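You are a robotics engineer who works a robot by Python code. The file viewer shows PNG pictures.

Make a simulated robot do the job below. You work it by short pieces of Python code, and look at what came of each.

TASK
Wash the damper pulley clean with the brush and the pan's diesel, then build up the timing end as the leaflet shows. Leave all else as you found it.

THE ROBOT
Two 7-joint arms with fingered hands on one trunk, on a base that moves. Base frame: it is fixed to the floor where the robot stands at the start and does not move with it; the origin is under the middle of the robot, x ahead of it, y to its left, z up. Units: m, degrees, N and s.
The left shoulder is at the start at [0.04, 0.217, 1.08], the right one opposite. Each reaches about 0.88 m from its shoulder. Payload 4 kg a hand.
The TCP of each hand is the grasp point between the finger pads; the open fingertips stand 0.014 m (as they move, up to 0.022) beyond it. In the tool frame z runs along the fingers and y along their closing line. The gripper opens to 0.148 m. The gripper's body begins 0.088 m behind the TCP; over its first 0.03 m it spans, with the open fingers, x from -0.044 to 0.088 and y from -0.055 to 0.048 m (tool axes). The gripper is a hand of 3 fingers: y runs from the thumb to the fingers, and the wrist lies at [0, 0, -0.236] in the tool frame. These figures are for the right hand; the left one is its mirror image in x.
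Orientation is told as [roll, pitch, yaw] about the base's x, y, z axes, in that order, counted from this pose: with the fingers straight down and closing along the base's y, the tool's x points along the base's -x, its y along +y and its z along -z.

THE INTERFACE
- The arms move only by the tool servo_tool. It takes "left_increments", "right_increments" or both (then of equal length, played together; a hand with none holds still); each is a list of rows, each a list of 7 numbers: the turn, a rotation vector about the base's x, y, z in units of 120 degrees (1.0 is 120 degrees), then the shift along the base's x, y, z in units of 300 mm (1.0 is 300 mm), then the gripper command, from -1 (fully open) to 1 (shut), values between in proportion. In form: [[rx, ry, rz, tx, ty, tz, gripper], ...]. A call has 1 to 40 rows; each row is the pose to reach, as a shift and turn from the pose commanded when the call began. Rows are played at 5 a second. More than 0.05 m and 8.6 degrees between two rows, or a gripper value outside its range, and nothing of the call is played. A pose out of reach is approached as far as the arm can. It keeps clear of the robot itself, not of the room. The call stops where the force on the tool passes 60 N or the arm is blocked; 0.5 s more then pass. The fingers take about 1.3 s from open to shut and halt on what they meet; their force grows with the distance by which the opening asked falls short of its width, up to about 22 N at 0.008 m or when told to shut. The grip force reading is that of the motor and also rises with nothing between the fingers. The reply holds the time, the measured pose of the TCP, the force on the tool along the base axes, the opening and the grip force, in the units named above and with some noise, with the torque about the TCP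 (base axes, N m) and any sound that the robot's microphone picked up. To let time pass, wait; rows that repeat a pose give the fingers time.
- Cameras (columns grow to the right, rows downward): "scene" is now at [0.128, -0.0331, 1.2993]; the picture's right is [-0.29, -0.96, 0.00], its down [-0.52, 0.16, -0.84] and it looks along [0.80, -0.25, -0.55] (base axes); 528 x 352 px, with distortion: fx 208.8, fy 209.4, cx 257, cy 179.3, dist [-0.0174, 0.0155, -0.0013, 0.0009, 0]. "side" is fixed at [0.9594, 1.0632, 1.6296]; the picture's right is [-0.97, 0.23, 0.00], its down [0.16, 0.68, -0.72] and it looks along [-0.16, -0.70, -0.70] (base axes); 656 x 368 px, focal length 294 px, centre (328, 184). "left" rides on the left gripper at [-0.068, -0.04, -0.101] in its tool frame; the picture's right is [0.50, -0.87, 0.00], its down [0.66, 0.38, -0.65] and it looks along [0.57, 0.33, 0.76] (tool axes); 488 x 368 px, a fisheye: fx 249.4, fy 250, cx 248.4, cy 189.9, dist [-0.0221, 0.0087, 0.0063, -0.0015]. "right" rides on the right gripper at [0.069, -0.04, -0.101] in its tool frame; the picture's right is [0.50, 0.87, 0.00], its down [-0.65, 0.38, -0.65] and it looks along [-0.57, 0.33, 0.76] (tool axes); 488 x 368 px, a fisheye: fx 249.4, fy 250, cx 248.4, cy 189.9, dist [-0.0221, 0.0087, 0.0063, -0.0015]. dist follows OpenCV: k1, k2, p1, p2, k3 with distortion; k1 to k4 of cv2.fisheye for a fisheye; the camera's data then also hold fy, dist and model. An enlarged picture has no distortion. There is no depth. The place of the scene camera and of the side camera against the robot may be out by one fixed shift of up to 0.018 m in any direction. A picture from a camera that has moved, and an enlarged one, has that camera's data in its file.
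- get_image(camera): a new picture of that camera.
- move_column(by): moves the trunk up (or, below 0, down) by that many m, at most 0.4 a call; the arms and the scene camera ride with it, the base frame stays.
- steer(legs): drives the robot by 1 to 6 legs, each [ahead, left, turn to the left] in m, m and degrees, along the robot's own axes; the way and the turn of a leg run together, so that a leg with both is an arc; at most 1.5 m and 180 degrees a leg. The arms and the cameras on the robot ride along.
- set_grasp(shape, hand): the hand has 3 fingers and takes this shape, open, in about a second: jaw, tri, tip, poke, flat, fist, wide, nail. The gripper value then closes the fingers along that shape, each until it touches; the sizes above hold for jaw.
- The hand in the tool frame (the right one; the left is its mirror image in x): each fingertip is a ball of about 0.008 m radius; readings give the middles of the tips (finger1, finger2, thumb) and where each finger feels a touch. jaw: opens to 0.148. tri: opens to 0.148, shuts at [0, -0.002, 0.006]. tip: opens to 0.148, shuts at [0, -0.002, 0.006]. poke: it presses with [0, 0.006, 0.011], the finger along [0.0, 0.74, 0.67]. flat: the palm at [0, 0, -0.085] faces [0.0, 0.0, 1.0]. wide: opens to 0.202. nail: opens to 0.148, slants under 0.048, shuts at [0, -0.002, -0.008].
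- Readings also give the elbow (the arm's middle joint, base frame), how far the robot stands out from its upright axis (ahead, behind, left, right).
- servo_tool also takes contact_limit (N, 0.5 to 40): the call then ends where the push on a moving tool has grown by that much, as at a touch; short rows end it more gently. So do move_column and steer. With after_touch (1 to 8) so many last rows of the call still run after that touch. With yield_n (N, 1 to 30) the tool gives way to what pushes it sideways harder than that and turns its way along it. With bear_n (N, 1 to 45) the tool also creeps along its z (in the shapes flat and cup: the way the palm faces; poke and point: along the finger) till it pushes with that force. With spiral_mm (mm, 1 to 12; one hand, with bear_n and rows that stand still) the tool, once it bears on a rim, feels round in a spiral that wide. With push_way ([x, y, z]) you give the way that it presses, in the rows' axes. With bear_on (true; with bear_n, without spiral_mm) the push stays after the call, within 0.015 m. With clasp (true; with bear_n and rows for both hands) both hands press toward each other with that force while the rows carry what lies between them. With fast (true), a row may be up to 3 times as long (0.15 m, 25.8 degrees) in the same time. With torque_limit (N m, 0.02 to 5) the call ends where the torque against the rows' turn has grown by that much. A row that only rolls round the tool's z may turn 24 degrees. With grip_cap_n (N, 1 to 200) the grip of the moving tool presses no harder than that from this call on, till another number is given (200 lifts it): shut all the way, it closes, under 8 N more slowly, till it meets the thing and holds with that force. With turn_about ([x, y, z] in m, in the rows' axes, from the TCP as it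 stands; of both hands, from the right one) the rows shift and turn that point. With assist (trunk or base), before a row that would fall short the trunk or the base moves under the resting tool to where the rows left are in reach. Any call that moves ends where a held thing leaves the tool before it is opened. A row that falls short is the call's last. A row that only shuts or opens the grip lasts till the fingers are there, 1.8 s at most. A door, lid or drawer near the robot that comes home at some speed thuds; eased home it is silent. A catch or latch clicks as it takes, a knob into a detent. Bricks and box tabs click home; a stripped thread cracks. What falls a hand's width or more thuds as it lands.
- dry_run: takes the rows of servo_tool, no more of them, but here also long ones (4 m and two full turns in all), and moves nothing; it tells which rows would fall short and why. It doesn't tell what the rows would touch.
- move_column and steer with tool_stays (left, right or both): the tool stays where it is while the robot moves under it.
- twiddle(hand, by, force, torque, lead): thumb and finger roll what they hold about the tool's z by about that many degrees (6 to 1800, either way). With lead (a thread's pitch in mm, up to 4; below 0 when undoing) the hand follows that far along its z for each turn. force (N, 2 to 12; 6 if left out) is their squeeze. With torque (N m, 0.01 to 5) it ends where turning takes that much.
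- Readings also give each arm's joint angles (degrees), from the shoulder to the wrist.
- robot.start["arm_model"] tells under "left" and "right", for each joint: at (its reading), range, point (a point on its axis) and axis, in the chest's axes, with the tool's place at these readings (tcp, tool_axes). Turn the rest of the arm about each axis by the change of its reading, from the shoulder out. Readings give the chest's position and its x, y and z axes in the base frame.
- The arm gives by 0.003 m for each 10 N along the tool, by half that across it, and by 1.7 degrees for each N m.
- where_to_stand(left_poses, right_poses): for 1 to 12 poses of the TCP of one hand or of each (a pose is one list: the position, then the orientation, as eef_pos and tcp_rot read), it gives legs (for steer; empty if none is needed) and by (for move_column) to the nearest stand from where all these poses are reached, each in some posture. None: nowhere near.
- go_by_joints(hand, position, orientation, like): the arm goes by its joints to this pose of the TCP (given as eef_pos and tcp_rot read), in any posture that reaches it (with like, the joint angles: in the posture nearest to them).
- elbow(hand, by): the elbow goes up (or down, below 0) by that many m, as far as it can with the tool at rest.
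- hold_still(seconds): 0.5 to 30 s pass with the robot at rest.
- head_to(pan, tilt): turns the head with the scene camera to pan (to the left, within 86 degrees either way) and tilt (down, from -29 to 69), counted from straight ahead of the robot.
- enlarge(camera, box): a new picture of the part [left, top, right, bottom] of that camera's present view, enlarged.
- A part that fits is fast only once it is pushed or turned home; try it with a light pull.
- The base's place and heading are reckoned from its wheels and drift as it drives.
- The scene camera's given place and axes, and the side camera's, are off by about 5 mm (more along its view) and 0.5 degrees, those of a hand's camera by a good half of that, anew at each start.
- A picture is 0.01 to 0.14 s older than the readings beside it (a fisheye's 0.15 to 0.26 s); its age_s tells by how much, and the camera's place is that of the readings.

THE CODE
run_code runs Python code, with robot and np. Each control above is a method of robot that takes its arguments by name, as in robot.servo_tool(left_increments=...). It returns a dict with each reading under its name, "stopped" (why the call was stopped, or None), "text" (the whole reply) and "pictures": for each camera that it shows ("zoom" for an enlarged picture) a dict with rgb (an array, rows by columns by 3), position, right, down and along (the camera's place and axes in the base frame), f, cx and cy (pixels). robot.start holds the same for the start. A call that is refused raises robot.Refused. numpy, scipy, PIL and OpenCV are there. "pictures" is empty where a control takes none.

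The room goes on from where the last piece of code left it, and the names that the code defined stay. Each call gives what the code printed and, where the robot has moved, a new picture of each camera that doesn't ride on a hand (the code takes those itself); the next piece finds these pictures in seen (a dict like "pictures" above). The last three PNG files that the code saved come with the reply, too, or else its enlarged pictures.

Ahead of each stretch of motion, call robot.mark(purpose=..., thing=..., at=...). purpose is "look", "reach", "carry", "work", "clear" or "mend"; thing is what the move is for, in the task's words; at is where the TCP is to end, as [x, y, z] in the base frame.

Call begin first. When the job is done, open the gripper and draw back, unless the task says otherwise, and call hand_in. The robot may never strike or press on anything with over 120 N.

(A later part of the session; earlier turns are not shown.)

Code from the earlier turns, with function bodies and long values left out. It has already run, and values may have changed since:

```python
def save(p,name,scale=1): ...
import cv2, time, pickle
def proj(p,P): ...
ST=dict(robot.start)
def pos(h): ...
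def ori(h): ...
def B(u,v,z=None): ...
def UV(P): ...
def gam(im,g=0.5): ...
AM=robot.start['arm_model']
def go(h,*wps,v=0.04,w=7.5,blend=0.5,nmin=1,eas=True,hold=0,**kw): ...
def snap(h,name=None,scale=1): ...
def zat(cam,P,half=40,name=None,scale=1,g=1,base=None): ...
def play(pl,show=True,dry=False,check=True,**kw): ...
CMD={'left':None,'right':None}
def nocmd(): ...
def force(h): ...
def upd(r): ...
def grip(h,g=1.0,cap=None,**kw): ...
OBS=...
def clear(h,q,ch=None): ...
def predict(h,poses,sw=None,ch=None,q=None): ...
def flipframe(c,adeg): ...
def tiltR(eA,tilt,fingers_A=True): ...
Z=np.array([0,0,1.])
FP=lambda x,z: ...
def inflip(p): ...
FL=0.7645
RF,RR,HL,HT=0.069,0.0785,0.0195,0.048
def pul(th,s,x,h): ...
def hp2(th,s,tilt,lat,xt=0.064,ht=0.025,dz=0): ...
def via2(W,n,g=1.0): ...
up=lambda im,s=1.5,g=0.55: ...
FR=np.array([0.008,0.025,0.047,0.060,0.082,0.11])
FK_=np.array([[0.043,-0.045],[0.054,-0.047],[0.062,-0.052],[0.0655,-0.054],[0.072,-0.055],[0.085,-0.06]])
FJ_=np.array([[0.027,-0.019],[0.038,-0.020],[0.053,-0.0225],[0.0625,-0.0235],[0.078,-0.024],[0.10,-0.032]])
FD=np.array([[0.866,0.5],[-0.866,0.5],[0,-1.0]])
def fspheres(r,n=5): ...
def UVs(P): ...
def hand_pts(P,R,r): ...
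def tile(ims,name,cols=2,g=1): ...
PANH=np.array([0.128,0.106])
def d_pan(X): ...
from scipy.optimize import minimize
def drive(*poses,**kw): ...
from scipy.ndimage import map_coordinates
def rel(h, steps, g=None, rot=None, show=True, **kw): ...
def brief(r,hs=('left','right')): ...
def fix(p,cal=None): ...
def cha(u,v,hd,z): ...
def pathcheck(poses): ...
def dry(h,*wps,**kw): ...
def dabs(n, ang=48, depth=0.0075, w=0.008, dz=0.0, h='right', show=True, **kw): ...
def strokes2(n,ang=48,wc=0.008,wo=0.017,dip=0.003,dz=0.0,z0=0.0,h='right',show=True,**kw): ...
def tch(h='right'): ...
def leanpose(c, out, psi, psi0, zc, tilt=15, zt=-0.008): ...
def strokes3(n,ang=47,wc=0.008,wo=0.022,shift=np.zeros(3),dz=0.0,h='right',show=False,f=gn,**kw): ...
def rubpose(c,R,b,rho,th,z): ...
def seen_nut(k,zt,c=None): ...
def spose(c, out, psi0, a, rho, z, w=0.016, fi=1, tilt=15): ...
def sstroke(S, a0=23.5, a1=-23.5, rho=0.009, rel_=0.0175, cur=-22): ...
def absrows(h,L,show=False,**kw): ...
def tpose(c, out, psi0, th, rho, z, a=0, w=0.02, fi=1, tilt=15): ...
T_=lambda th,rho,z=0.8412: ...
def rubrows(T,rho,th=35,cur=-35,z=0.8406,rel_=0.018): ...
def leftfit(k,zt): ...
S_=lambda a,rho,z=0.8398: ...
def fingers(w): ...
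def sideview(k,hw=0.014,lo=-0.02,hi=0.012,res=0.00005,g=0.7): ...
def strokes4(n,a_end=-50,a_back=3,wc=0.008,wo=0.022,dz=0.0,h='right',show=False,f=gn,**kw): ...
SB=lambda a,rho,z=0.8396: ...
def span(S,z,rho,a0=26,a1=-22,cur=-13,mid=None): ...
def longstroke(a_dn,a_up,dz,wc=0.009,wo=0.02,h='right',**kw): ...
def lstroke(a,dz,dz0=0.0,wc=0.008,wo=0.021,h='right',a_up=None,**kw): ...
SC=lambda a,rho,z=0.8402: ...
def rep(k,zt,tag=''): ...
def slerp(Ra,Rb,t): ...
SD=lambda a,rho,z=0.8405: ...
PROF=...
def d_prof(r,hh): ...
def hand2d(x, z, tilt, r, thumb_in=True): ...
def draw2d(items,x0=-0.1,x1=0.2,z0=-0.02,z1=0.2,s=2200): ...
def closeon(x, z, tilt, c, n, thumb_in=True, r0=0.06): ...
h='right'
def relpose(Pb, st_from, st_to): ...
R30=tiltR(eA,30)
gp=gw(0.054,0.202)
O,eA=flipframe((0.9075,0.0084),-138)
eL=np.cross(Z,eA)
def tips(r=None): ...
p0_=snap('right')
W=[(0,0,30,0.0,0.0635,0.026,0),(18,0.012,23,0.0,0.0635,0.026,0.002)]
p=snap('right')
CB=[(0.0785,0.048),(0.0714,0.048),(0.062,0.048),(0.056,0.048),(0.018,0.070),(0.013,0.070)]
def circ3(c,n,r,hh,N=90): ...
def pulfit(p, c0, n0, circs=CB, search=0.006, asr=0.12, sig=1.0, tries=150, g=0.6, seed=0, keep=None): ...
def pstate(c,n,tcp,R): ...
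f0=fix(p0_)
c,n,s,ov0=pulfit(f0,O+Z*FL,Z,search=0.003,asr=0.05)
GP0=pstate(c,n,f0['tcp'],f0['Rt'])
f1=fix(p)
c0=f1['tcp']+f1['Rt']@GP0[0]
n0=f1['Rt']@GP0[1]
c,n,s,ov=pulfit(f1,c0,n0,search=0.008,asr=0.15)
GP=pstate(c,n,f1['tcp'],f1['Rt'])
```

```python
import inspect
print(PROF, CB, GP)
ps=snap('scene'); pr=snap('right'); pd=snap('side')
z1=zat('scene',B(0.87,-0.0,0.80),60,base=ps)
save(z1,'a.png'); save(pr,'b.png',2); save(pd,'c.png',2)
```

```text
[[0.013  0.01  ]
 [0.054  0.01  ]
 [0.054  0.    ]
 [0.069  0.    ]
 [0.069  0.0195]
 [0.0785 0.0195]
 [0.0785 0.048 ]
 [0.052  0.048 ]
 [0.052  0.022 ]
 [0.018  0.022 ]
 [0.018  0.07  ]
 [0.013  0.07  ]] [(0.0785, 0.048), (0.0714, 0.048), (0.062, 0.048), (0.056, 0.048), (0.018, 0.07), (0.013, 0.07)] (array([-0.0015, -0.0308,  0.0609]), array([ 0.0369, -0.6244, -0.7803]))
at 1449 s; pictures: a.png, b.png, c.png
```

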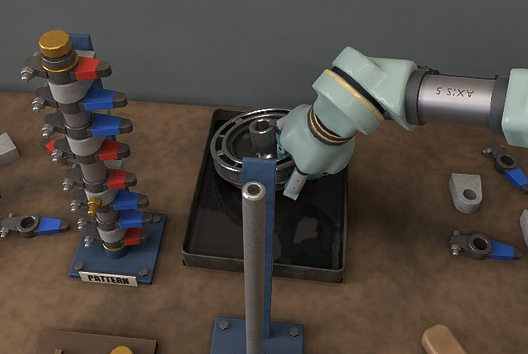

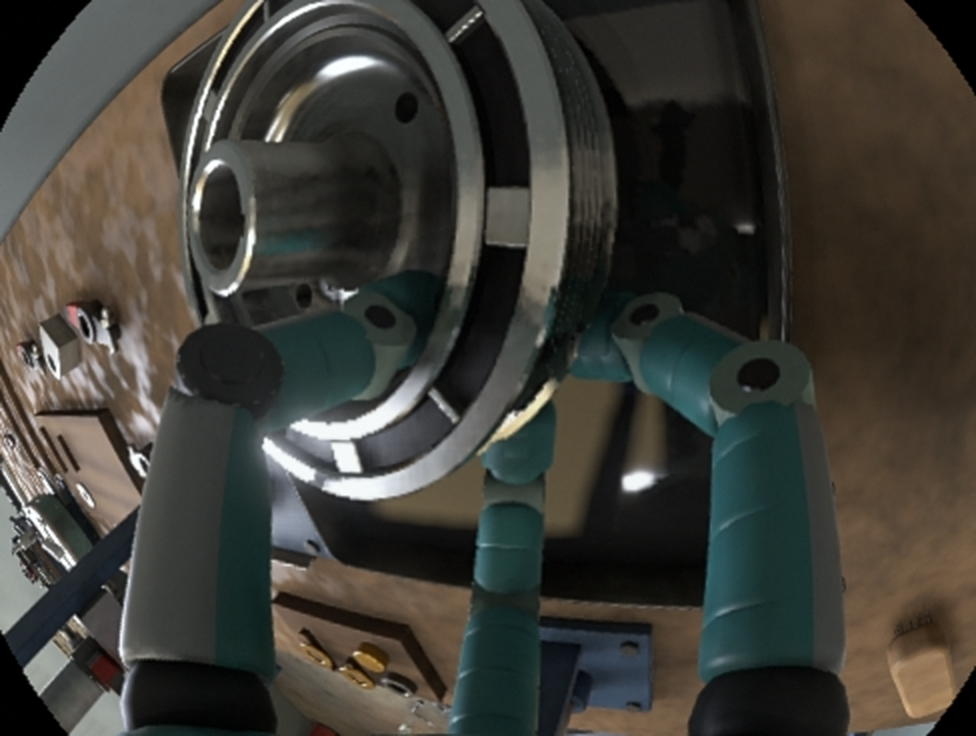

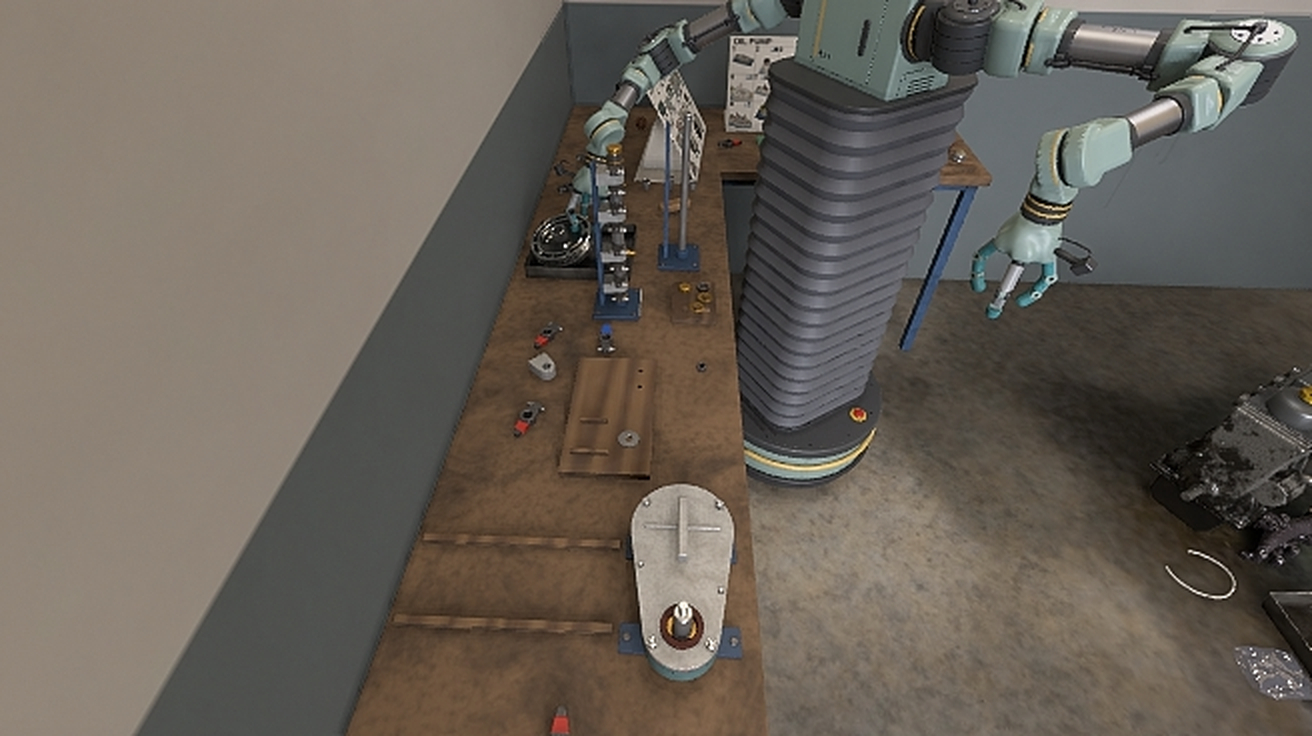

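```python
print(UV(pos('right')), force('right') if True else None)
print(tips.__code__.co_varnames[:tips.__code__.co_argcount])
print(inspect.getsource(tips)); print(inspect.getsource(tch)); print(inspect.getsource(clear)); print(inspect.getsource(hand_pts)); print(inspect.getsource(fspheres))
print(ST['text'] if 'text' in ST else ST.keys())
print(CMD['right'], RR,RF,HL,FL,PANH)
```

```text
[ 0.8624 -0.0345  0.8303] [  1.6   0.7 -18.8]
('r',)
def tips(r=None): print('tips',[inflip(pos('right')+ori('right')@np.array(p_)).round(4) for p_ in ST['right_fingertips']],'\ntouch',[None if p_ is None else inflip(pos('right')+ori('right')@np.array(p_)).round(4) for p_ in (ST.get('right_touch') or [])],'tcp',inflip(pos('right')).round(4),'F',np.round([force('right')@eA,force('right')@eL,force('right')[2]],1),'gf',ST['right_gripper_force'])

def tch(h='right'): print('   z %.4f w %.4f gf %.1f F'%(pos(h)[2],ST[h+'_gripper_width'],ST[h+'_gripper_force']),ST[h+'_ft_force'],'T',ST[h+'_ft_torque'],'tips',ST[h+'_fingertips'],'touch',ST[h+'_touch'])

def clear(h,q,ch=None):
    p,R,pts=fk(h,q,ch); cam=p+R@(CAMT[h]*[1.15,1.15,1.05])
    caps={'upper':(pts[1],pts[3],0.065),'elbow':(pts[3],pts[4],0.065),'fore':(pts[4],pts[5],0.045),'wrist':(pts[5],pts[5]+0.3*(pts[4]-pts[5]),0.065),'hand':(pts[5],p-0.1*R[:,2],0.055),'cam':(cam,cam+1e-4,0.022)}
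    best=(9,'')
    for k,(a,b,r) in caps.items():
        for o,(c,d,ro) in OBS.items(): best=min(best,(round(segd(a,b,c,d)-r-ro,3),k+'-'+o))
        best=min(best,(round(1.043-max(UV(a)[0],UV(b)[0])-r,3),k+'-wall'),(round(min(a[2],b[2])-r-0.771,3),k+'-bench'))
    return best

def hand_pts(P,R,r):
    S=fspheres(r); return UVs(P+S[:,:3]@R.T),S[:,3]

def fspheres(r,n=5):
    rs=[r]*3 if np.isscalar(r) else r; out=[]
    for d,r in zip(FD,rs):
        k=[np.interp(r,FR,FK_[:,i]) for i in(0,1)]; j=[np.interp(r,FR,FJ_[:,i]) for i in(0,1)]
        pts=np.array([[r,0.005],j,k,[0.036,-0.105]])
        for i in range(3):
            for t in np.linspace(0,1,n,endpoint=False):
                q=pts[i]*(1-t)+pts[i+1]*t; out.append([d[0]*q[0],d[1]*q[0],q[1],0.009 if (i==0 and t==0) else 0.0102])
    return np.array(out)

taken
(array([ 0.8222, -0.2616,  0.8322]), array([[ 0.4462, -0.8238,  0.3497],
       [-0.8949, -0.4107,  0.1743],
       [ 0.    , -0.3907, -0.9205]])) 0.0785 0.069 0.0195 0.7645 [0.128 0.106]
at 1449 s; pictures: none, as the robot has not moved
```

```python
W=[(18,0.012,23,0,0.0635,0.026,0.002),(36,0.05,10,0,0.063,0.027,0.002),(54,0.095,-5,0,0.063,0.027,0.002),(62,0.115,-13,0,0.063,0.027,0.002)]
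for w_ in W:
    P,R=hp2(*w_); 
    th,s=w_[0],w_[1]
    c=FP(*pul(th,s,0,0)); n=np.cos(np.radians(th))*Z-np.sin(np.radians(th))*eA
    X=np.vstack([circ3(c,n,r,hh)[0] for r,hh in((0.069,0),(0.0785,0.0195),(0.0785,0.048),(0.018,0.07))])
    print(w_[:3],UV(P),'pan gap',d_pan(UVs(X)).min().round(4))
q=predict('right',[hp2(*w_) for w_ in W])
print(ST['right_joint angles'])
dry('right',*[hp2(*w_)+(1.0,) for w_ in W[1:]])
for k in OBS: print(k,UV(OBS[k][0]),UV(OBS[k][1]),OBS[k][2])
```

```text
(18, 0.012, 23) [ 0.8622 -0.0324  0.8322] pan gap 0.0046
(36, 0.05, 10) [ 0.8541 -0.0397  0.8659] pan gap 0.0186
(54, 0.095, -5) [ 0.8468 -0.0463  0.8892] pan gap 0.0323
(62, 0.115, -13) [ 0.845  -0.0479  0.8957] pan gap 0.0263
[ 0.8622 -0.0324  0.8322] q [  47.   47.  -72.   83. -145.   60.   14.] err 0.000 sw -4 el [ 0.66 -0.32  1.15] (np.float64(0.085), 'wrist-strip')
[ 0.8541 -0.0397  0.8659] q [  56.   46.  -76.   81. -138.   78.    2.] err 0.000 sw -4 el [ 0.69 -0.3   1.18] (np.float64(0.094), 'cam-wall')
[ 0.8468 -0.0463  0.8892] q [  64.   40.  -80.   69. -135.   98.  -12.] err 0.000 sw -4 el [ 0.7  -0.25  1.2 ] (np.float64(0.081), 'cam-wall')
[ 0.845  -0.0479  0.8957] q [  66.   34.  -81.   59. -136.  107.  -21.] err 0.000 sw -4 el [ 0.71 -0.22  1.2 ] (np.float64(0.072), 'cam-wall')
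[46.8, 47.7, -71.9, 83.6, -144.6, 61.6, 12.5]
7 every row is in reach
pole [ 0.612 -0.012  0.77 ] [ 0.612 -0.012  1.138] 0.011
strip [ 0.653 -0.012  0.77 ] [ 0.653 -0.012  1.135] 0.013
pattern [0.763 0.188 0.77 ] [0.763 0.188 1.12 ] 0.052
leafL [ 0.582 -0.392  0.765] [ 0.73  -0.402  1.027] 0.004
leafT [ 0.73  -0.402  1.027] [ 0.7   -0.82   1.027] 0.004
leaf2 [ 0.568 -0.592  0.765] [ 0.716 -0.602  1.027] 0.004
pumpL [ 0.48  -0.793  0.765] [ 0.482 -0.942  1.027] 0.004
pumpM [ 0.408 -0.793  0.765] [ 0.408 -0.942  1.027] 0.004
at 1449 s; pictures: scene, side
```

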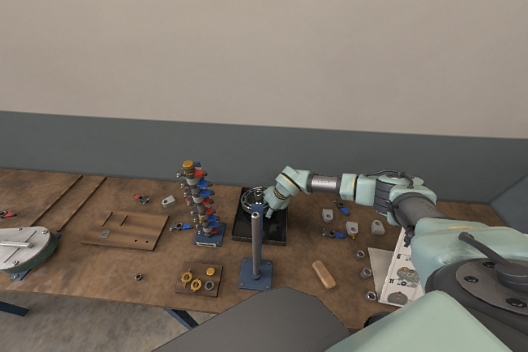

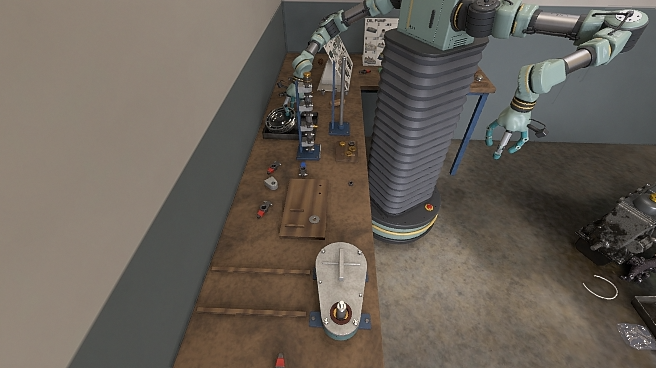

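```python
print([ (j['range']) for j in AM['right']['joints']] if isinstance(AM['right'],dict) and 'joints' in AM['right'] else AM['right'].keys())
robot.mark(purpose='carry',thing='damper pulley',at=[float(x) for x in hp2(*W[-1])[0]])
L=via2(W,24)
r=absrows('right',L+[L[-1]]*3,show=True)
tips()
p=snap('right')
c0=pos('right')+ori('right')@GP[0]; n0=ori('right')@GP[1]
c,n,sc,ov=pulfit(p,c0,n0,search=0.008,asr=0.25); print(sc); G2=pstate(c,n,pos('right'),ori('right')); print(G2)
save(ov,'a.png')
z1=zat('scene',pos('right'),50); save(z1,'b.png')
```

```text
dict_keys(['at', 'range', 'point', 'axis', 'slides', 'tcp', 'tool_axes'])
t=1454.8 stop=None
 right uvz=[ 0.8466 -0.0497  0.8961] rot=[13.0, 0.1, 116.7] F=[-0.34, -0.04, -21.04] T=[-0.25, 0.63, 0.04] w=0.0265 gf=21.7 el=[ 0.71 -0.22  1.22]
   touch=[[0.0066, 0.012, 0.0006], [-0.0096, 0.0121, 0.0047], [-0.0004, -0.0243, -0.0037]]
tips [array([0.0997, 0.0092, 0.8996]), array([ 0.1007, -0.0075,  0.8979]), array([0.0619, 0.0019, 0.8825])] 
touch [array([0.0959, 0.009 , 0.8982]), array([ 0.097 , -0.0072,  0.8942]), array([0.0596, 0.0019, 0.8942])] tcp [0.0841 0.0024 0.8961] F [  0.3  -0.1 -21. ] gf 21.7
2.90358248847982
theta 61.7 side 0.019 centre [0.0737 0.0097 0.8316] lowest 0.7709 gamma 41.3 tcp in pulley r 0.0622 h 0.0212
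(array([ 0.0072, -0.0246,  0.0605]), array([ 0.0227, -0.7512, -0.6597]))
at 1455 s; pictures: scene, side, a.png, b.png
```

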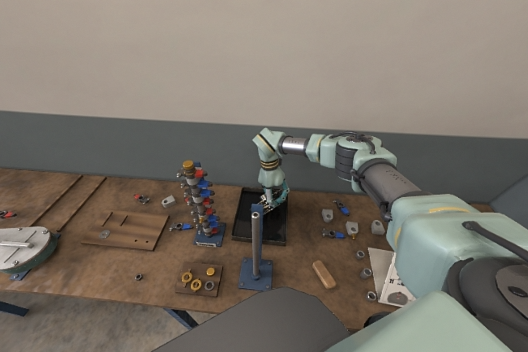

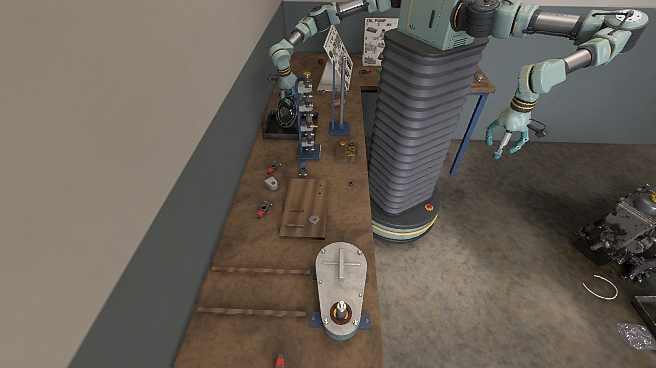

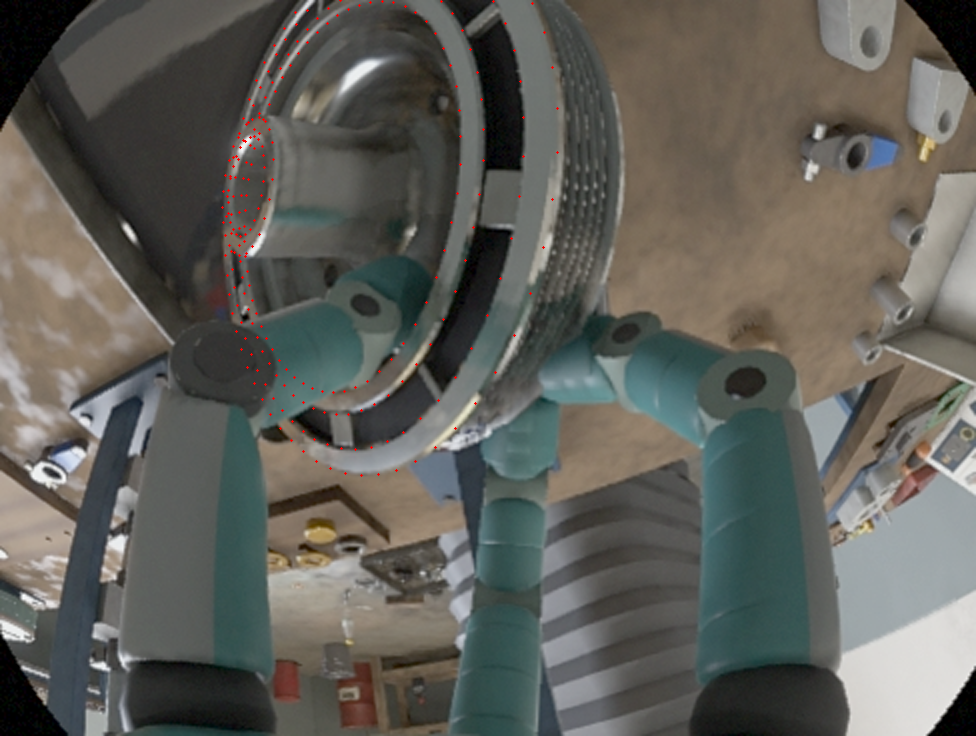

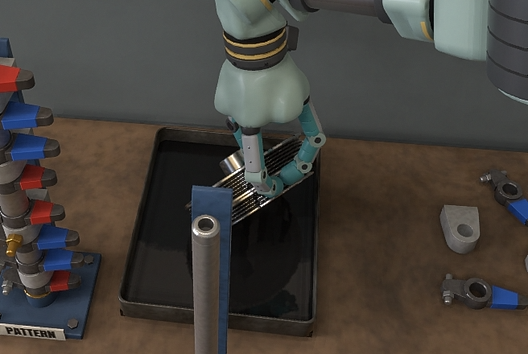

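```python
robot.mark(purpose='carry',thing='damper pulley',at=[float(x) for x in pos('right')+Z*0.016])
r=rel('right',[[0,0,z] for z in (0.002,0.005,0.009,0.013,0.016,0.016,0.016,0.016)])
pa=snap('right')
r=upd(robot.hold_still(seconds=4)); brief(r,('right',))
pb=snap('right')
a=cv2.cvtColor(pa['rgb'],cv2.COLOR_RGB2GRAY); b=cv2.cvtColor(pb['rgb'],cv2.COLOR_RGB2GRAY); a0=cv2.cvtColor(p['rgb'],cv2.COLOR_RGB2GRAY)
save(np.dstack([a,b,b]),'a.png',2); save(np.dstack([a0,b,b]),'b.png',2)
```

```text
t=1457.3 stop=None
 right uvz=[ 0.8455 -0.0498  0.9116] rot=[13.1, 0.1, 116.7] F=[-0.23, -0.13, -22.52] T=[-0.24, 0.66, 0.02] w=0.0265 gf=22.3 el=[ 0.71 -0.23  1.22]
   touch=[[0.0071, 0.0114, 0.0018], [-0.0109, 0.0105, 0.0047], [0.0001, -0.0236, -0.0032]]
t=1461.3 stop=None
 right uvz=[ 0.8454 -0.0493  0.9117] rot=[13.1, 0.1, 116.7] F=[0.02, -0.08, -22.61] T=[-0.23, 0.69, 0.03] w=0.0265 gf=22.0 el=[ 0.71 -0.23  1.22]
   touch=[[0.007, 0.012, 0.0017], [-0.0099, 0.0113, 0.0056], [0.0002, -0.024, -0.0033]]
at 1461 s; pictures: scene, side, a.png, b.png
```

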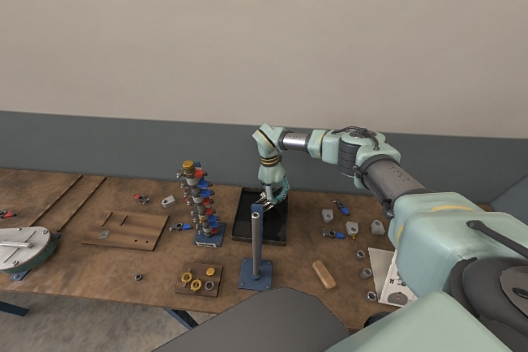

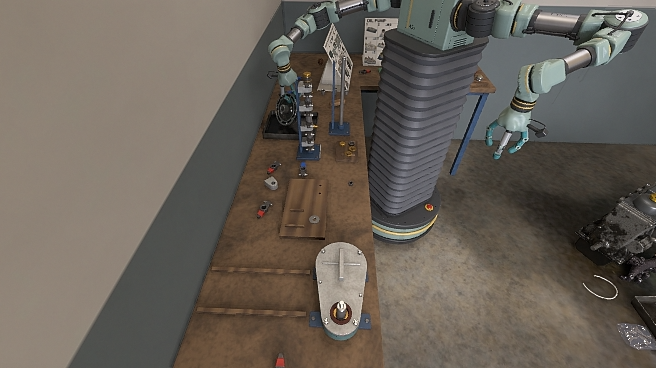

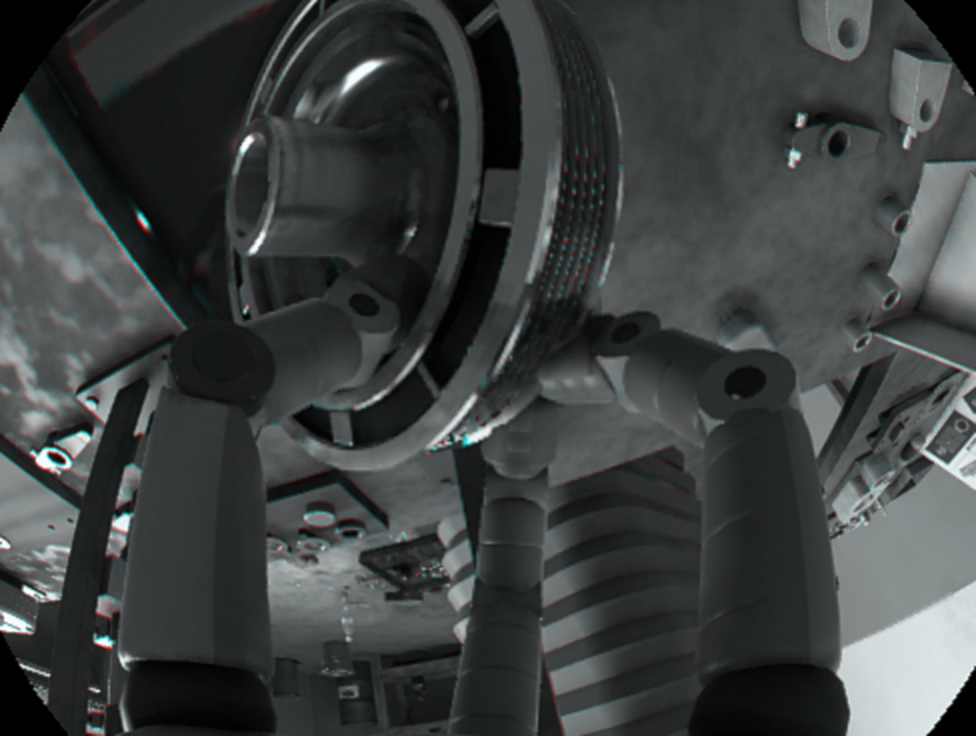

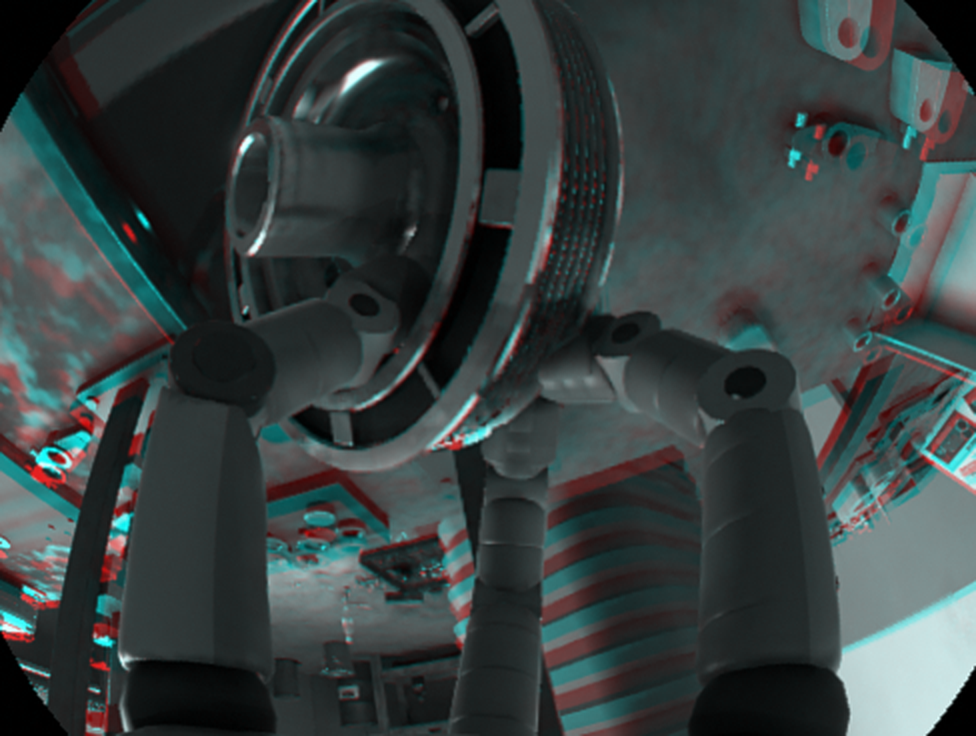

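```python
print(np.array(AM['right']['range']))
p=snap('right'); c,n,sc,ov=pulfit(p,pos('right')+ori('right')@G2[0],ori('right')@G2[1],search=0.006,asr=0.1); print(sc); G3=pstate(c,n,pos('right'),ori('right')); print(G3)
print(ST['right_fingertips'],ST['right_touch'])
print(FR,FK_,FJ_,FD)
save(ov,'a.png')
# model picture of the present grip
th=61.7; cc=np.array([0.0,0.0]); 
t_=inflip(pos('right')); c_=inflip(c); nn=np.array([n@eA,n[2]])
rs=[np.hypot(*np.array(q)[:2]) for q in ST['right_fingertips']]; print(rs)
Q,rr,_=hand2d(t_[0],t_[2]-0.76,-13,rs,True)
save(draw2d([('pul',(c_[0],c_[2]-0.76),nn),('hand',Q,rr)],x0=-0.05,x1=0.2,z0=0,z1=0.28),'b.png')
```

```text
[[ -66.  170.]
 [ -23.  147.]
 [-147.  147.]
 [   2.  144.]
 [-164.  164.]
 [-164.  164.]
 [-172.  172.]]
2.991333663340309
theta 62.1 side 0.021 centre [0.0728 0.0073 0.8469] lowest 0.7860 gamma 41.0 tcp in pulley r 0.0631 h 0.0197
(array([ 0.0059, -0.0262,  0.0604]), array([ 0.0253, -0.7542, -0.6561]))
[[0.0068, 0.016, 0.0001], [-0.0099, 0.0165, 0.0019], [-0.0004, -0.0247, 0.0083]] [[0.007, 0.012, 0.0017], [-0.0099, 0.0113, 0.0056], [0.0002, -0.024, -0.0033]]
[0.008 0.025 0.047 0.06  0.082 0.11 ] [[ 0.043  -0.045 ]
 [ 0.054  -0.047 ]
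 [ 0.062  -0.052 ]
 [ 0.0655 -0.054 ]
 [ 0.072  -0.055 ]
 [ 0.085  -0.06  ]] [[ 0.027  -0.019 ]
 [ 0.038  -0.02  ]
 [ 0.053  -0.0225]
 [ 0.0625 -0.0235]
 [ 0.078  -0.024 ]
 [ 0.1    -0.032 ]] [[ 0.866  0.5  ]
 [-0.866  0.5  ]
 [ 0.    -1.   ]]
[np.float64(0.017385051049680585), np.float64(0.01924214125298949), np.float64(0.02470323865407125)]
at 1461 s; pictures: a.png, b.png
```

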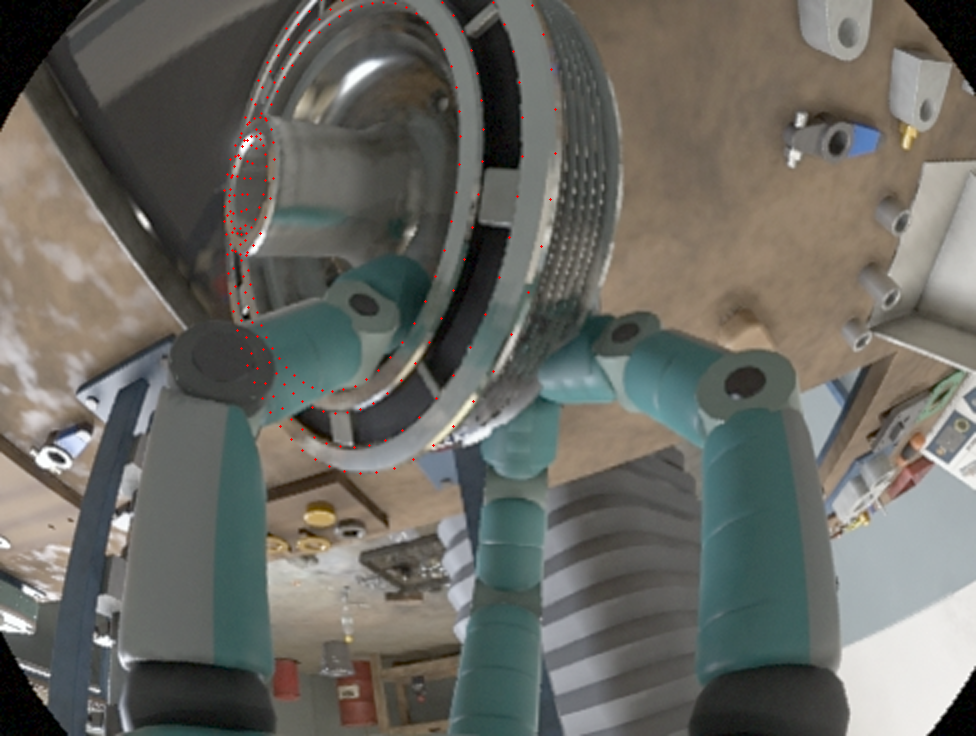

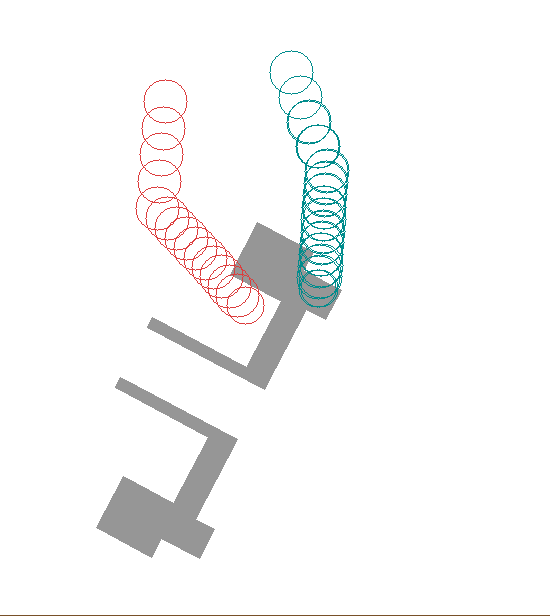

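```python
def eB(a): return B(np.cos(np.radians(a)),np.sin(np.radians(a)),0)
print(eB(222),eA)
st_now=np.array([0.2164,-0.0375,30.7]); st_lay=np.array([0.215,0.56,0.0])
for Pc,a in(((0.70,-0.02,1.315),170),((0.68,0.02,1.315),150),((0.66,0.06,1.315),135)):
    print('---',Pc,a,'rides to',relpose(Pc,st_now,st_lay).round(3),a-30.7)
    path=[(B(0.845,-0.05,1.0),tiltR(eB(222),-13)),(B(0.82,-0.06,1.15),tiltR(eB(222-(222-a)*0.3),-13)),(B(0.78,-0.05,1.29),tiltR(eB(222-(222-a)*0.7),-13)),(B(*Pc),tiltR(eB(a),-13))]
    q=predict('right',path)
    dry('right',*[x+(1.0,) for x in path])
```

```text
[-0.8949 -0.4462  0.    ] [-0.8949 -0.4462  0.    ]
--- (0.7, -0.02, 1.315) 170 rides to [0.64  0.328 1.315] 139.3
[ 0.845 -0.05   1.   ] q [  80.   40.  -90.   70. -128.  114.  -19.] err 0.000 sw 2 el [ 0.72 -0.24  1.28] (np.float64(0.072), 'cam-wall')
[ 0.82 -0.06  1.15] q [  99.   46.  -95.   80. -122.  129.   -7.] err 0.000 sw 2 el [ 0.72 -0.27  1.36] (np.float64(0.104), 'cam-wall')
[ 0.78 -0.05  1.29] q [ 117.   45.  -99.   81. -115.  140.   11.] err 0.000 sw 2 el [ 0.7  -0.28  1.45] (np.float64(0.145), 'wrist-wall')
[ 0.7   -0.02   1.315] q [122.  45. -97.  96. -99. 128.  50.] err 0.000 sw 2 el [ 0.69 -0.29  1.47] (np.float64(0.218), 'hand-strip')
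14 every row is in reach
--- (0.68, 0.02, 1.315) 150 rides to [0.643 0.373 1.315] 119.3
[ 0.845 -0.05   1.   ] q [  80.   40.  -90.   70. -128.  114.  -19.] err 0.000 sw 2 el [ 0.72 -0.24  1.28] (np.float64(0.072), 'cam-wall')
[ 0.82 -0.06  1.15] q [  99.   46.  -95.   80. -121.  127.   -1.] err 0.000 sw 2 el [ 0.72 -0.28  1.36] (np.float64(0.108), 'wrist-wall')
[ 0.78 -0.05  1.29] q [ 118.   46. -100.   82. -110.  135.   28.] err 0.000 sw 2 el [ 0.7  -0.29  1.45] (np.float64(0.146), 'wrist-wall')
[0.68  0.02  1.315] q [121.  43. -94.  99. -94. 119.  81.] err 0.000 sw 2 el [ 0.69 -0.27  1.47] (np.float64(0.214), 'hand-strip')
15 every row is in reach
--- (0.66, 0.06, 1.315) 135 rides to [0.646 0.417 1.315] 104.3
[ 0.845 -0.05   1.   ] q [  80.   40.  -90.   70. -128.  114.  -19.] err 0.000 sw 2 el [ 0.72 -0.24  1.28] (np.float64(0.072), 'cam-wall')
[ 0.82 -0.06  1.15] q [  99.   47.  -95.   80. -119.  126.    4.] err 0.000 sw 2 el [ 0.72 -0.28  1.36] (np.float64(0.107), 'wrist-wall')
[ 0.78 -0.05  1.29] q [ 119.   48. -101.   83. -106.  130.   41.] err 0.000 sw 2 el [ 0.7  -0.3   1.45] (np.float64(0.148), 'wrist-wall')
[0.66  0.06  1.315] q [119.  39. -90. 101. -93. 113. 105.] err 0.000 sw 2 el [ 0.7  -0.25  1.47] (np.float64(0.216), 'hand-strip')
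17 every row is in reach
at 1461 s; pictures: scene, side
```

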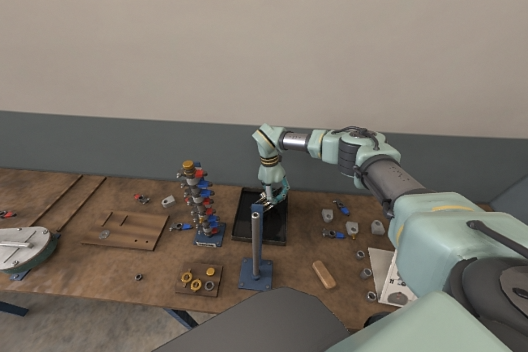

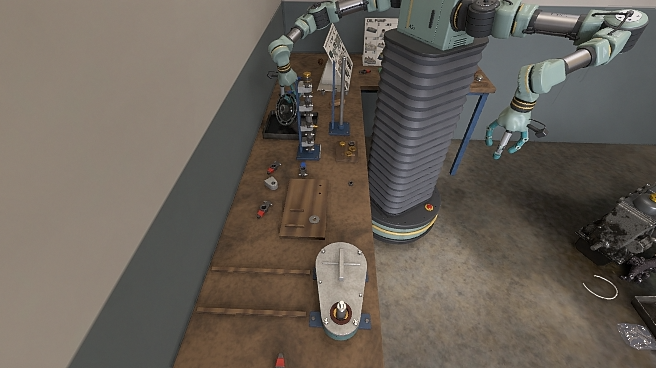

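```python
st_lay=np.array([0.215,0.58,0.0])
for zc in (1.325,1.22):
    ch=cha(*st_lay,zc); print('zc',zc)
    a=100; e=eB(a)
    qq=np.array([119,39,-90,101,-93,113,105.])
    path=[(B(0.646,0.437,1.315+zc-1.325),tiltR(eB(104),-13)),(B(0.6,0.58,1.1),tiltR(e,-13)),(B(0.575,0.675,0.90),tiltR(e,-13)),(B(0.588,0.59,0.91),tiltR(e,-45)),(B(0.61,0.47,0.83),tiltR(e,-55))]
    for sw in (2,-15):
        print(' sw',sw); predict('right',path,sw=sw,ch=ch,q=qq.copy())
pathcheck([(0.195,0.25,12),tuple(st_lay)])
```

```text
zc 1.325
 sw 2
[0.646 0.437 1.315] q [119.  40. -91. 101. -93. 113. 104.] err 0.000 sw 2 el [0.52 0.16 1.47] (np.float64(0.28), 'hand-pattern')
[0.6  0.58 1.1 ] q [  92.   23.  -92.  118. -114.   90.  148.] err 0.000 sw 2 el [0.6  0.25 1.34] (np.float64(0.16), 'elbow-pattern')
[0.575 0.675 0.9  ] q [  72.    6. -107.  100. -131.   74.  159.] err 0.000 sw 2 el [0.6  0.36 1.21] (np.float64(0.132), 'elbow-pattern')
[0.588 0.59  0.91 ] q [  61.   35.  -99.  105. -100.   40.  127.] err 0.000 sw 2 el [0.53 0.18 1.17] (np.float64(0.082), 'elbow-pattern')
[0.61 0.47 0.83] q [ 42.  42. -81.  79. -69.  57.  65.] err 0.000 sw 2 el [0.45 0.14 1.12] (np.float64(0.034), 'wrist-pattern')
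 sw -15
[0.646 0.437 1.315] q [ 104.   38.  -69.  101. -113.  133.  100.] err 0.000 sw -15 el [0.55 0.16 1.41] (np.float64(0.247), 'elbow-pattern')
[0.6  0.58 1.1 ] q [  78.   22.  -75.  118. -130.  111.  138.] err 0.000 sw -15 el [0.6  0.26 1.26] (np.float64(0.112), 'elbow-pattern')
[0.575 0.675 0.9  ] q [  61.    8.  -93.  100. -144.   90.  147.] err 0.000 sw -15 el [0.58 0.34 1.15] (np.float64(0.129), 'elbow-pattern')
[0.588 0.59  0.91 ] q [  47.   35.  -78.  105. -112.   57.  120.] err 0.000 sw -15 el [0.49 0.18 1.12] (np.float64(0.109), 'elbow-pattern')
[0.61 0.47 0.83] q [ 30.  39. -60.  79. -89.  69.  68.] err 0.000 sw -15 el [0.42 0.15 1.08] (np.float64(0.034), 'wrist-pattern')
zc 1.22
 sw 2
[0.646 0.437 1.21 ] q [119.  40. -91. 101. -93. 113. 104.] err 0.000 sw 2 el [0.52 0.16 1.37] (np.float64(0.208), 'hand-pattern')
[0.6  0.58 1.1 ] q [ 103.   23.  -85.  114. -103.   97.  143.] err 0.000 sw 2 el [0.59 0.25 1.3 ] (np.float64(0.14), 'elbow-pattern')
[0.575 0.675 0.9  ] q [  82.    7.  -99.  109. -125.   83.  159.] err 0.000 sw 2 el [0.62 0.35 1.17] (np.float64(0.105), 'elbow-pattern')
[0.588 0.59  0.91 ] q [  73.   38.  -97.  117. -100.   46.  137.] err 0.000 sw 2 el [0.55 0.16 1.13] (np.float64(0.067), 'elbow-pattern')
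[0.61 0.47 0.83] q [ 51.  51. -83.  98. -73.  55.  82.] err 0.000 sw 2 el [0.46 0.1  1.07] (np.float64(0.034), 'wrist-pattern')
 sw -15
[0.646 0.437 1.21 ] q [ 104.   38.  -69.  101. -113.  133.  100.] err 0.000 sw -15 el [0.55 0.16 1.31] (np.float64(0.167), 'elbow-pattern')
[0.6  0.58 1.1 ] q [  90.   20.  -69.  114. -120.  119.  136.] err 0.000 sw -15 el [0.61 0.27 1.23] (np.float64(0.091), 'elbow-pattern')
[0.575 0.675 0.9  ] q [  70.    8.  -86.  109. -139.  102.  147.] err 0.000 sw -15 el [0.6  0.35 1.1 ] (np.float64(0.109), 'elbow-pattern')
[0.588 0.59  0.91 ] q [  57.   38.  -76.  117. -112.   65.  131.] err 0.000 sw -15 el [0.52 0.16 1.06] (np.float64(0.086), 'elbow-pattern')
[0.61 0.47 0.83] q [ 36.  47. -58.  98. -92.  71.  84.] err 0.000 sw -15 el [0.42 0.11 1.01] (np.float64(0.034), 'wrist-pattern')
[ 0.195  0.25  12.   ] gap bench 0.040 side 0.235 legs 0.056 umin 0.19
[0.215 0.58  0.   ] gap bench 0.060 side 0.558 legs 0.051 umin 0.19
at 1461 s; pictures: none, as the robot has not moved
```

```python
Pc=B(0.675,0.03,1.318)
robot.mark(purpose='carry',thing='damper pulley',at=[float(x) for x in Pc])
P0,R0_=CMD['right']
r=go('right',(P0+Z*0.04,R0_,1.0),v=0.008,hold=10)
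print(force('right'),ST['right_gripper_width'])
assert force('right')[2]<-20 and not r['stopped']
path=[(B(0.84,-0.055,1.04),tiltR(eB(220),-13)),(B(0.82,-0.06,1.16),tiltR(eB(203),-13)),(B(0.78,-0.05,1.295),tiltR(eB(175),-13)),(Pc,tiltR(eB(145),-13))]
r=go('right',*[x+(1.0,) for x in path],v=0.022,w=4.5,hold=2)
pb2=snap('right')
b2=cv2.cvtColor(pb2['rgb'],cv2.COLOR_RGB2GRAY); save(np.dstack([b,b2,b2]),'a.png',2)
print(ST['right_joint angles'])
```

```text
t=1464.6 stop=None
 right uvz=[ 0.846  -0.0472  0.946 ] rot=[13.1, 0.1, 116.7] F=[-0.07, 0.12, -22.49] T=[-0.27, 0.66, -0.02] w=0.0267 gf=22.1 el=[ 0.72 -0.23  1.25]
   touch=[[0.0067, 0.0123, 0.0019], [-0.0104, 0.0111, 0.0047], [0.0001, -0.0237, -0.0026]]
[ -0.07   0.12 -22.49] 0.0267
t=1470.6 stop=None
 right uvz=[0.6749 0.0304 1.3141] rot=[13.3, -0.3, 39.5] F=[-0.26, -0.08, -22.39] T=[0.5, 0.37, 0.0] w=0.0264 gf=22.1 el=[ 0.72 -0.24  1.4 ]
   touch=[[0.0065, 0.0116, 0.0015], [-0.0094, 0.011, 0.0041], [0.0004, -0.0251, -0.0015]]
[101.5, 39.2, -63.5, 100.3, -120.4, 144.2, 80.5]
at 1471 s; pictures: scene, side, a.png
```

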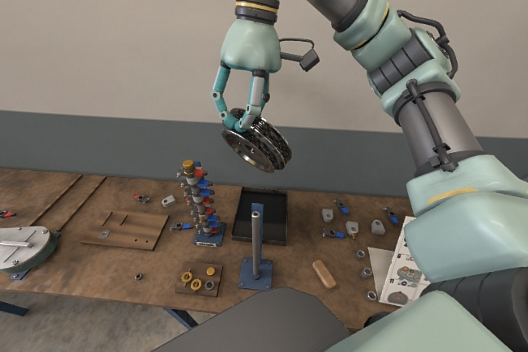

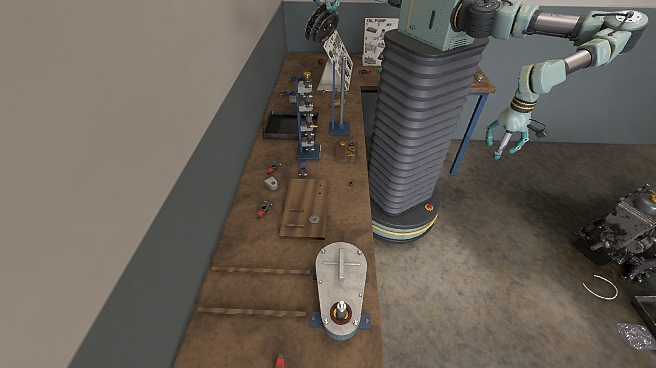

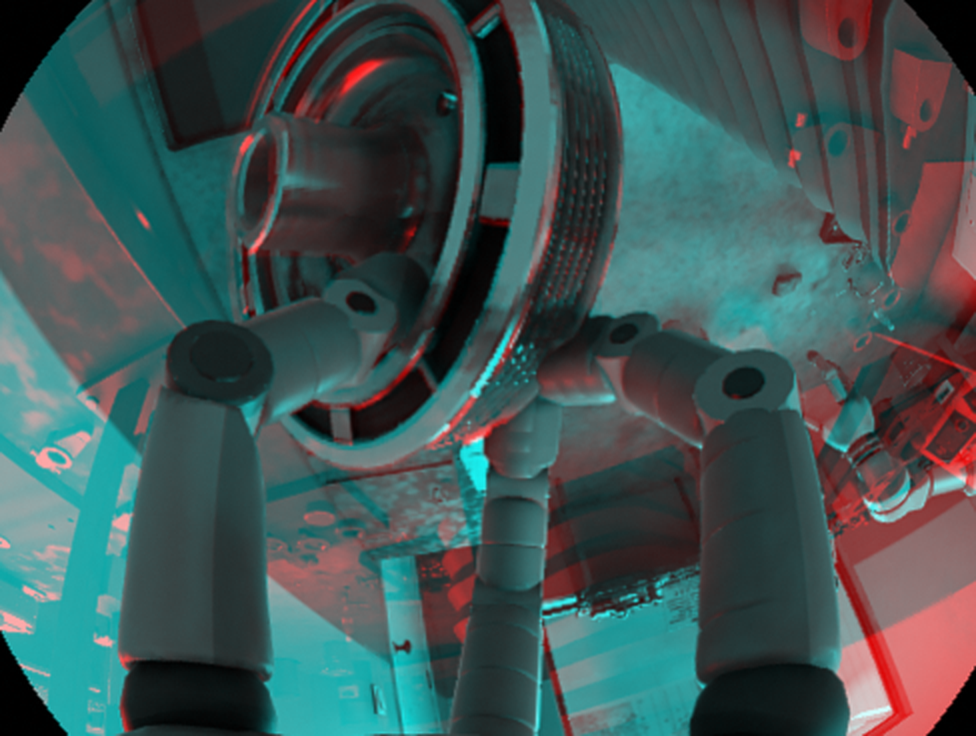

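```python
robot.mark(purpose='carry',thing='damper pulley',at=[float(x) for x in B(*relpose((0.675,0.03,1.318),st_now,np.array([0.205,0.57,0])))])
r=drive((0.19,0.25,12),(0.205,0.57,0))
print(force('right'))
r=upd(robot.head_to(pan=0,tilt=60)); nocmd()
pb3=snap('right'); b3=cv2.cvtColor(pb3['rgb'],cv2.COLOR_RGB2GRAY); save(np.dstack([b2,b3,b3]),'a.png',2)
ps=snap('scene'); save(ps,'b.png',2)
```

```text
t=1474.9 stop=None
 left uvz=[0.3909 1.0943 1.0306] rot=[0.1, -0.1, 100.6] F=[0.2, 0.2, 0.7] T=[0.03, 0.01, -0.03] w=0.0579 gf=0.0 el=[0.12 1.13 1.35]
 right uvz=[0.6377 0.3951 1.3131] rot=[13.0, -0.1, 9.0] F=[-0.7, 0.1, -22.1] T=[0.64, 0.06, 0.01] w=0.0267 gf=22.0 el=[0.54 0.14 1.4 ]
   touch=[[0.0057, 0.0122, 0.0032], [-0.0092, 0.0106, 0.0029], [0.0003, -0.0254, -0.0019]]
stand uv [0.203  0.5699] hd 0.1 chest z 1.3237
[ -0.7   0.1 -22.1]
at 1476 s; pictures: scene, side, a.png, b.png
```

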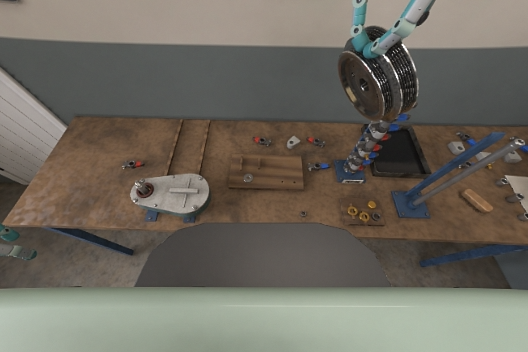

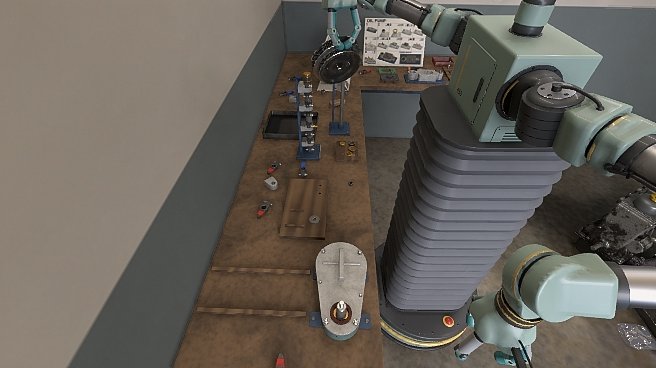

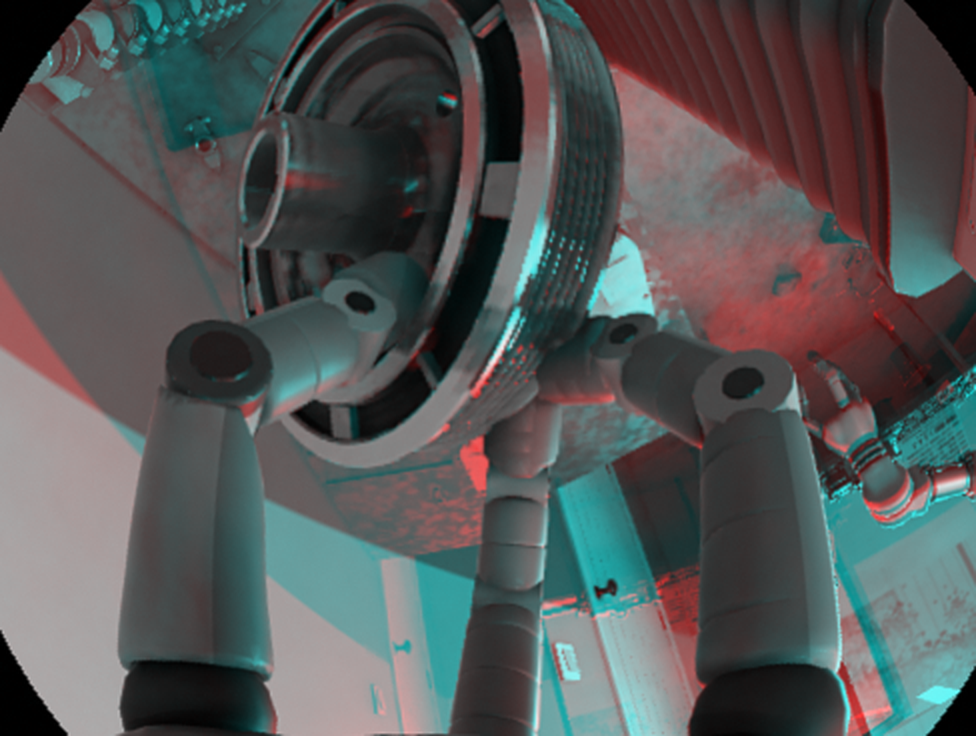

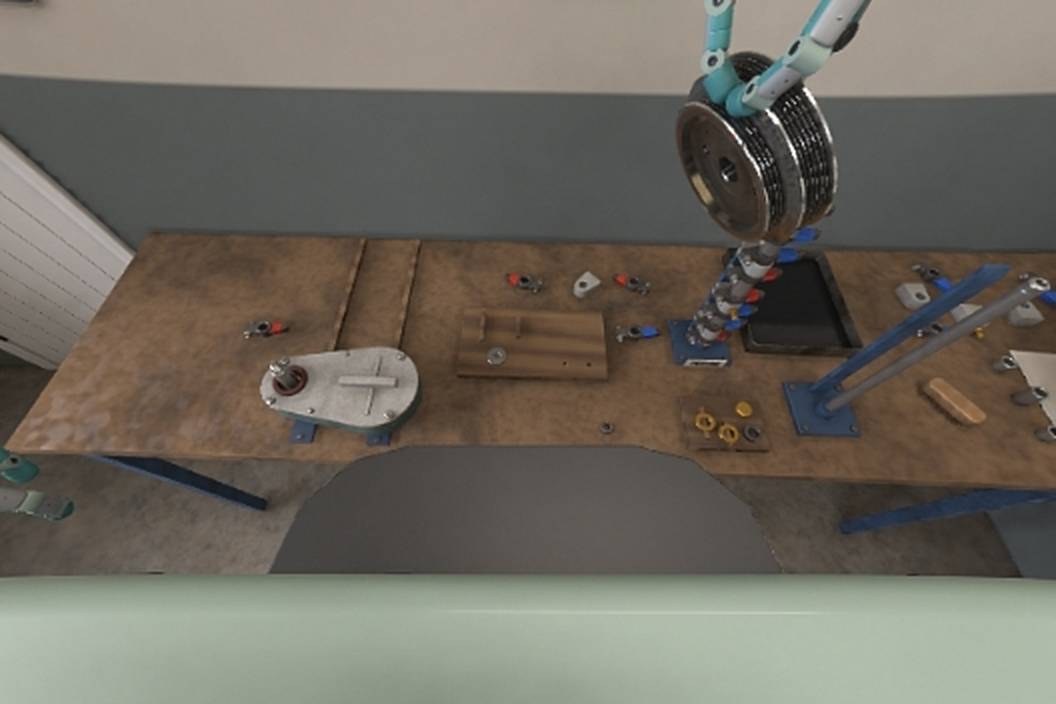

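```python
c=pos('right')+ori('right')@G3[0]
z1=zat('scene',c,52,base=ps); z2=zat('side',c,34)
save(gam(z1['rgb'],0.7),'a.png',2); save(gam(z2['rgb'],0.7),'b.png',2)
```

```text
at 1476 s; pictures: a.png, b.png
```

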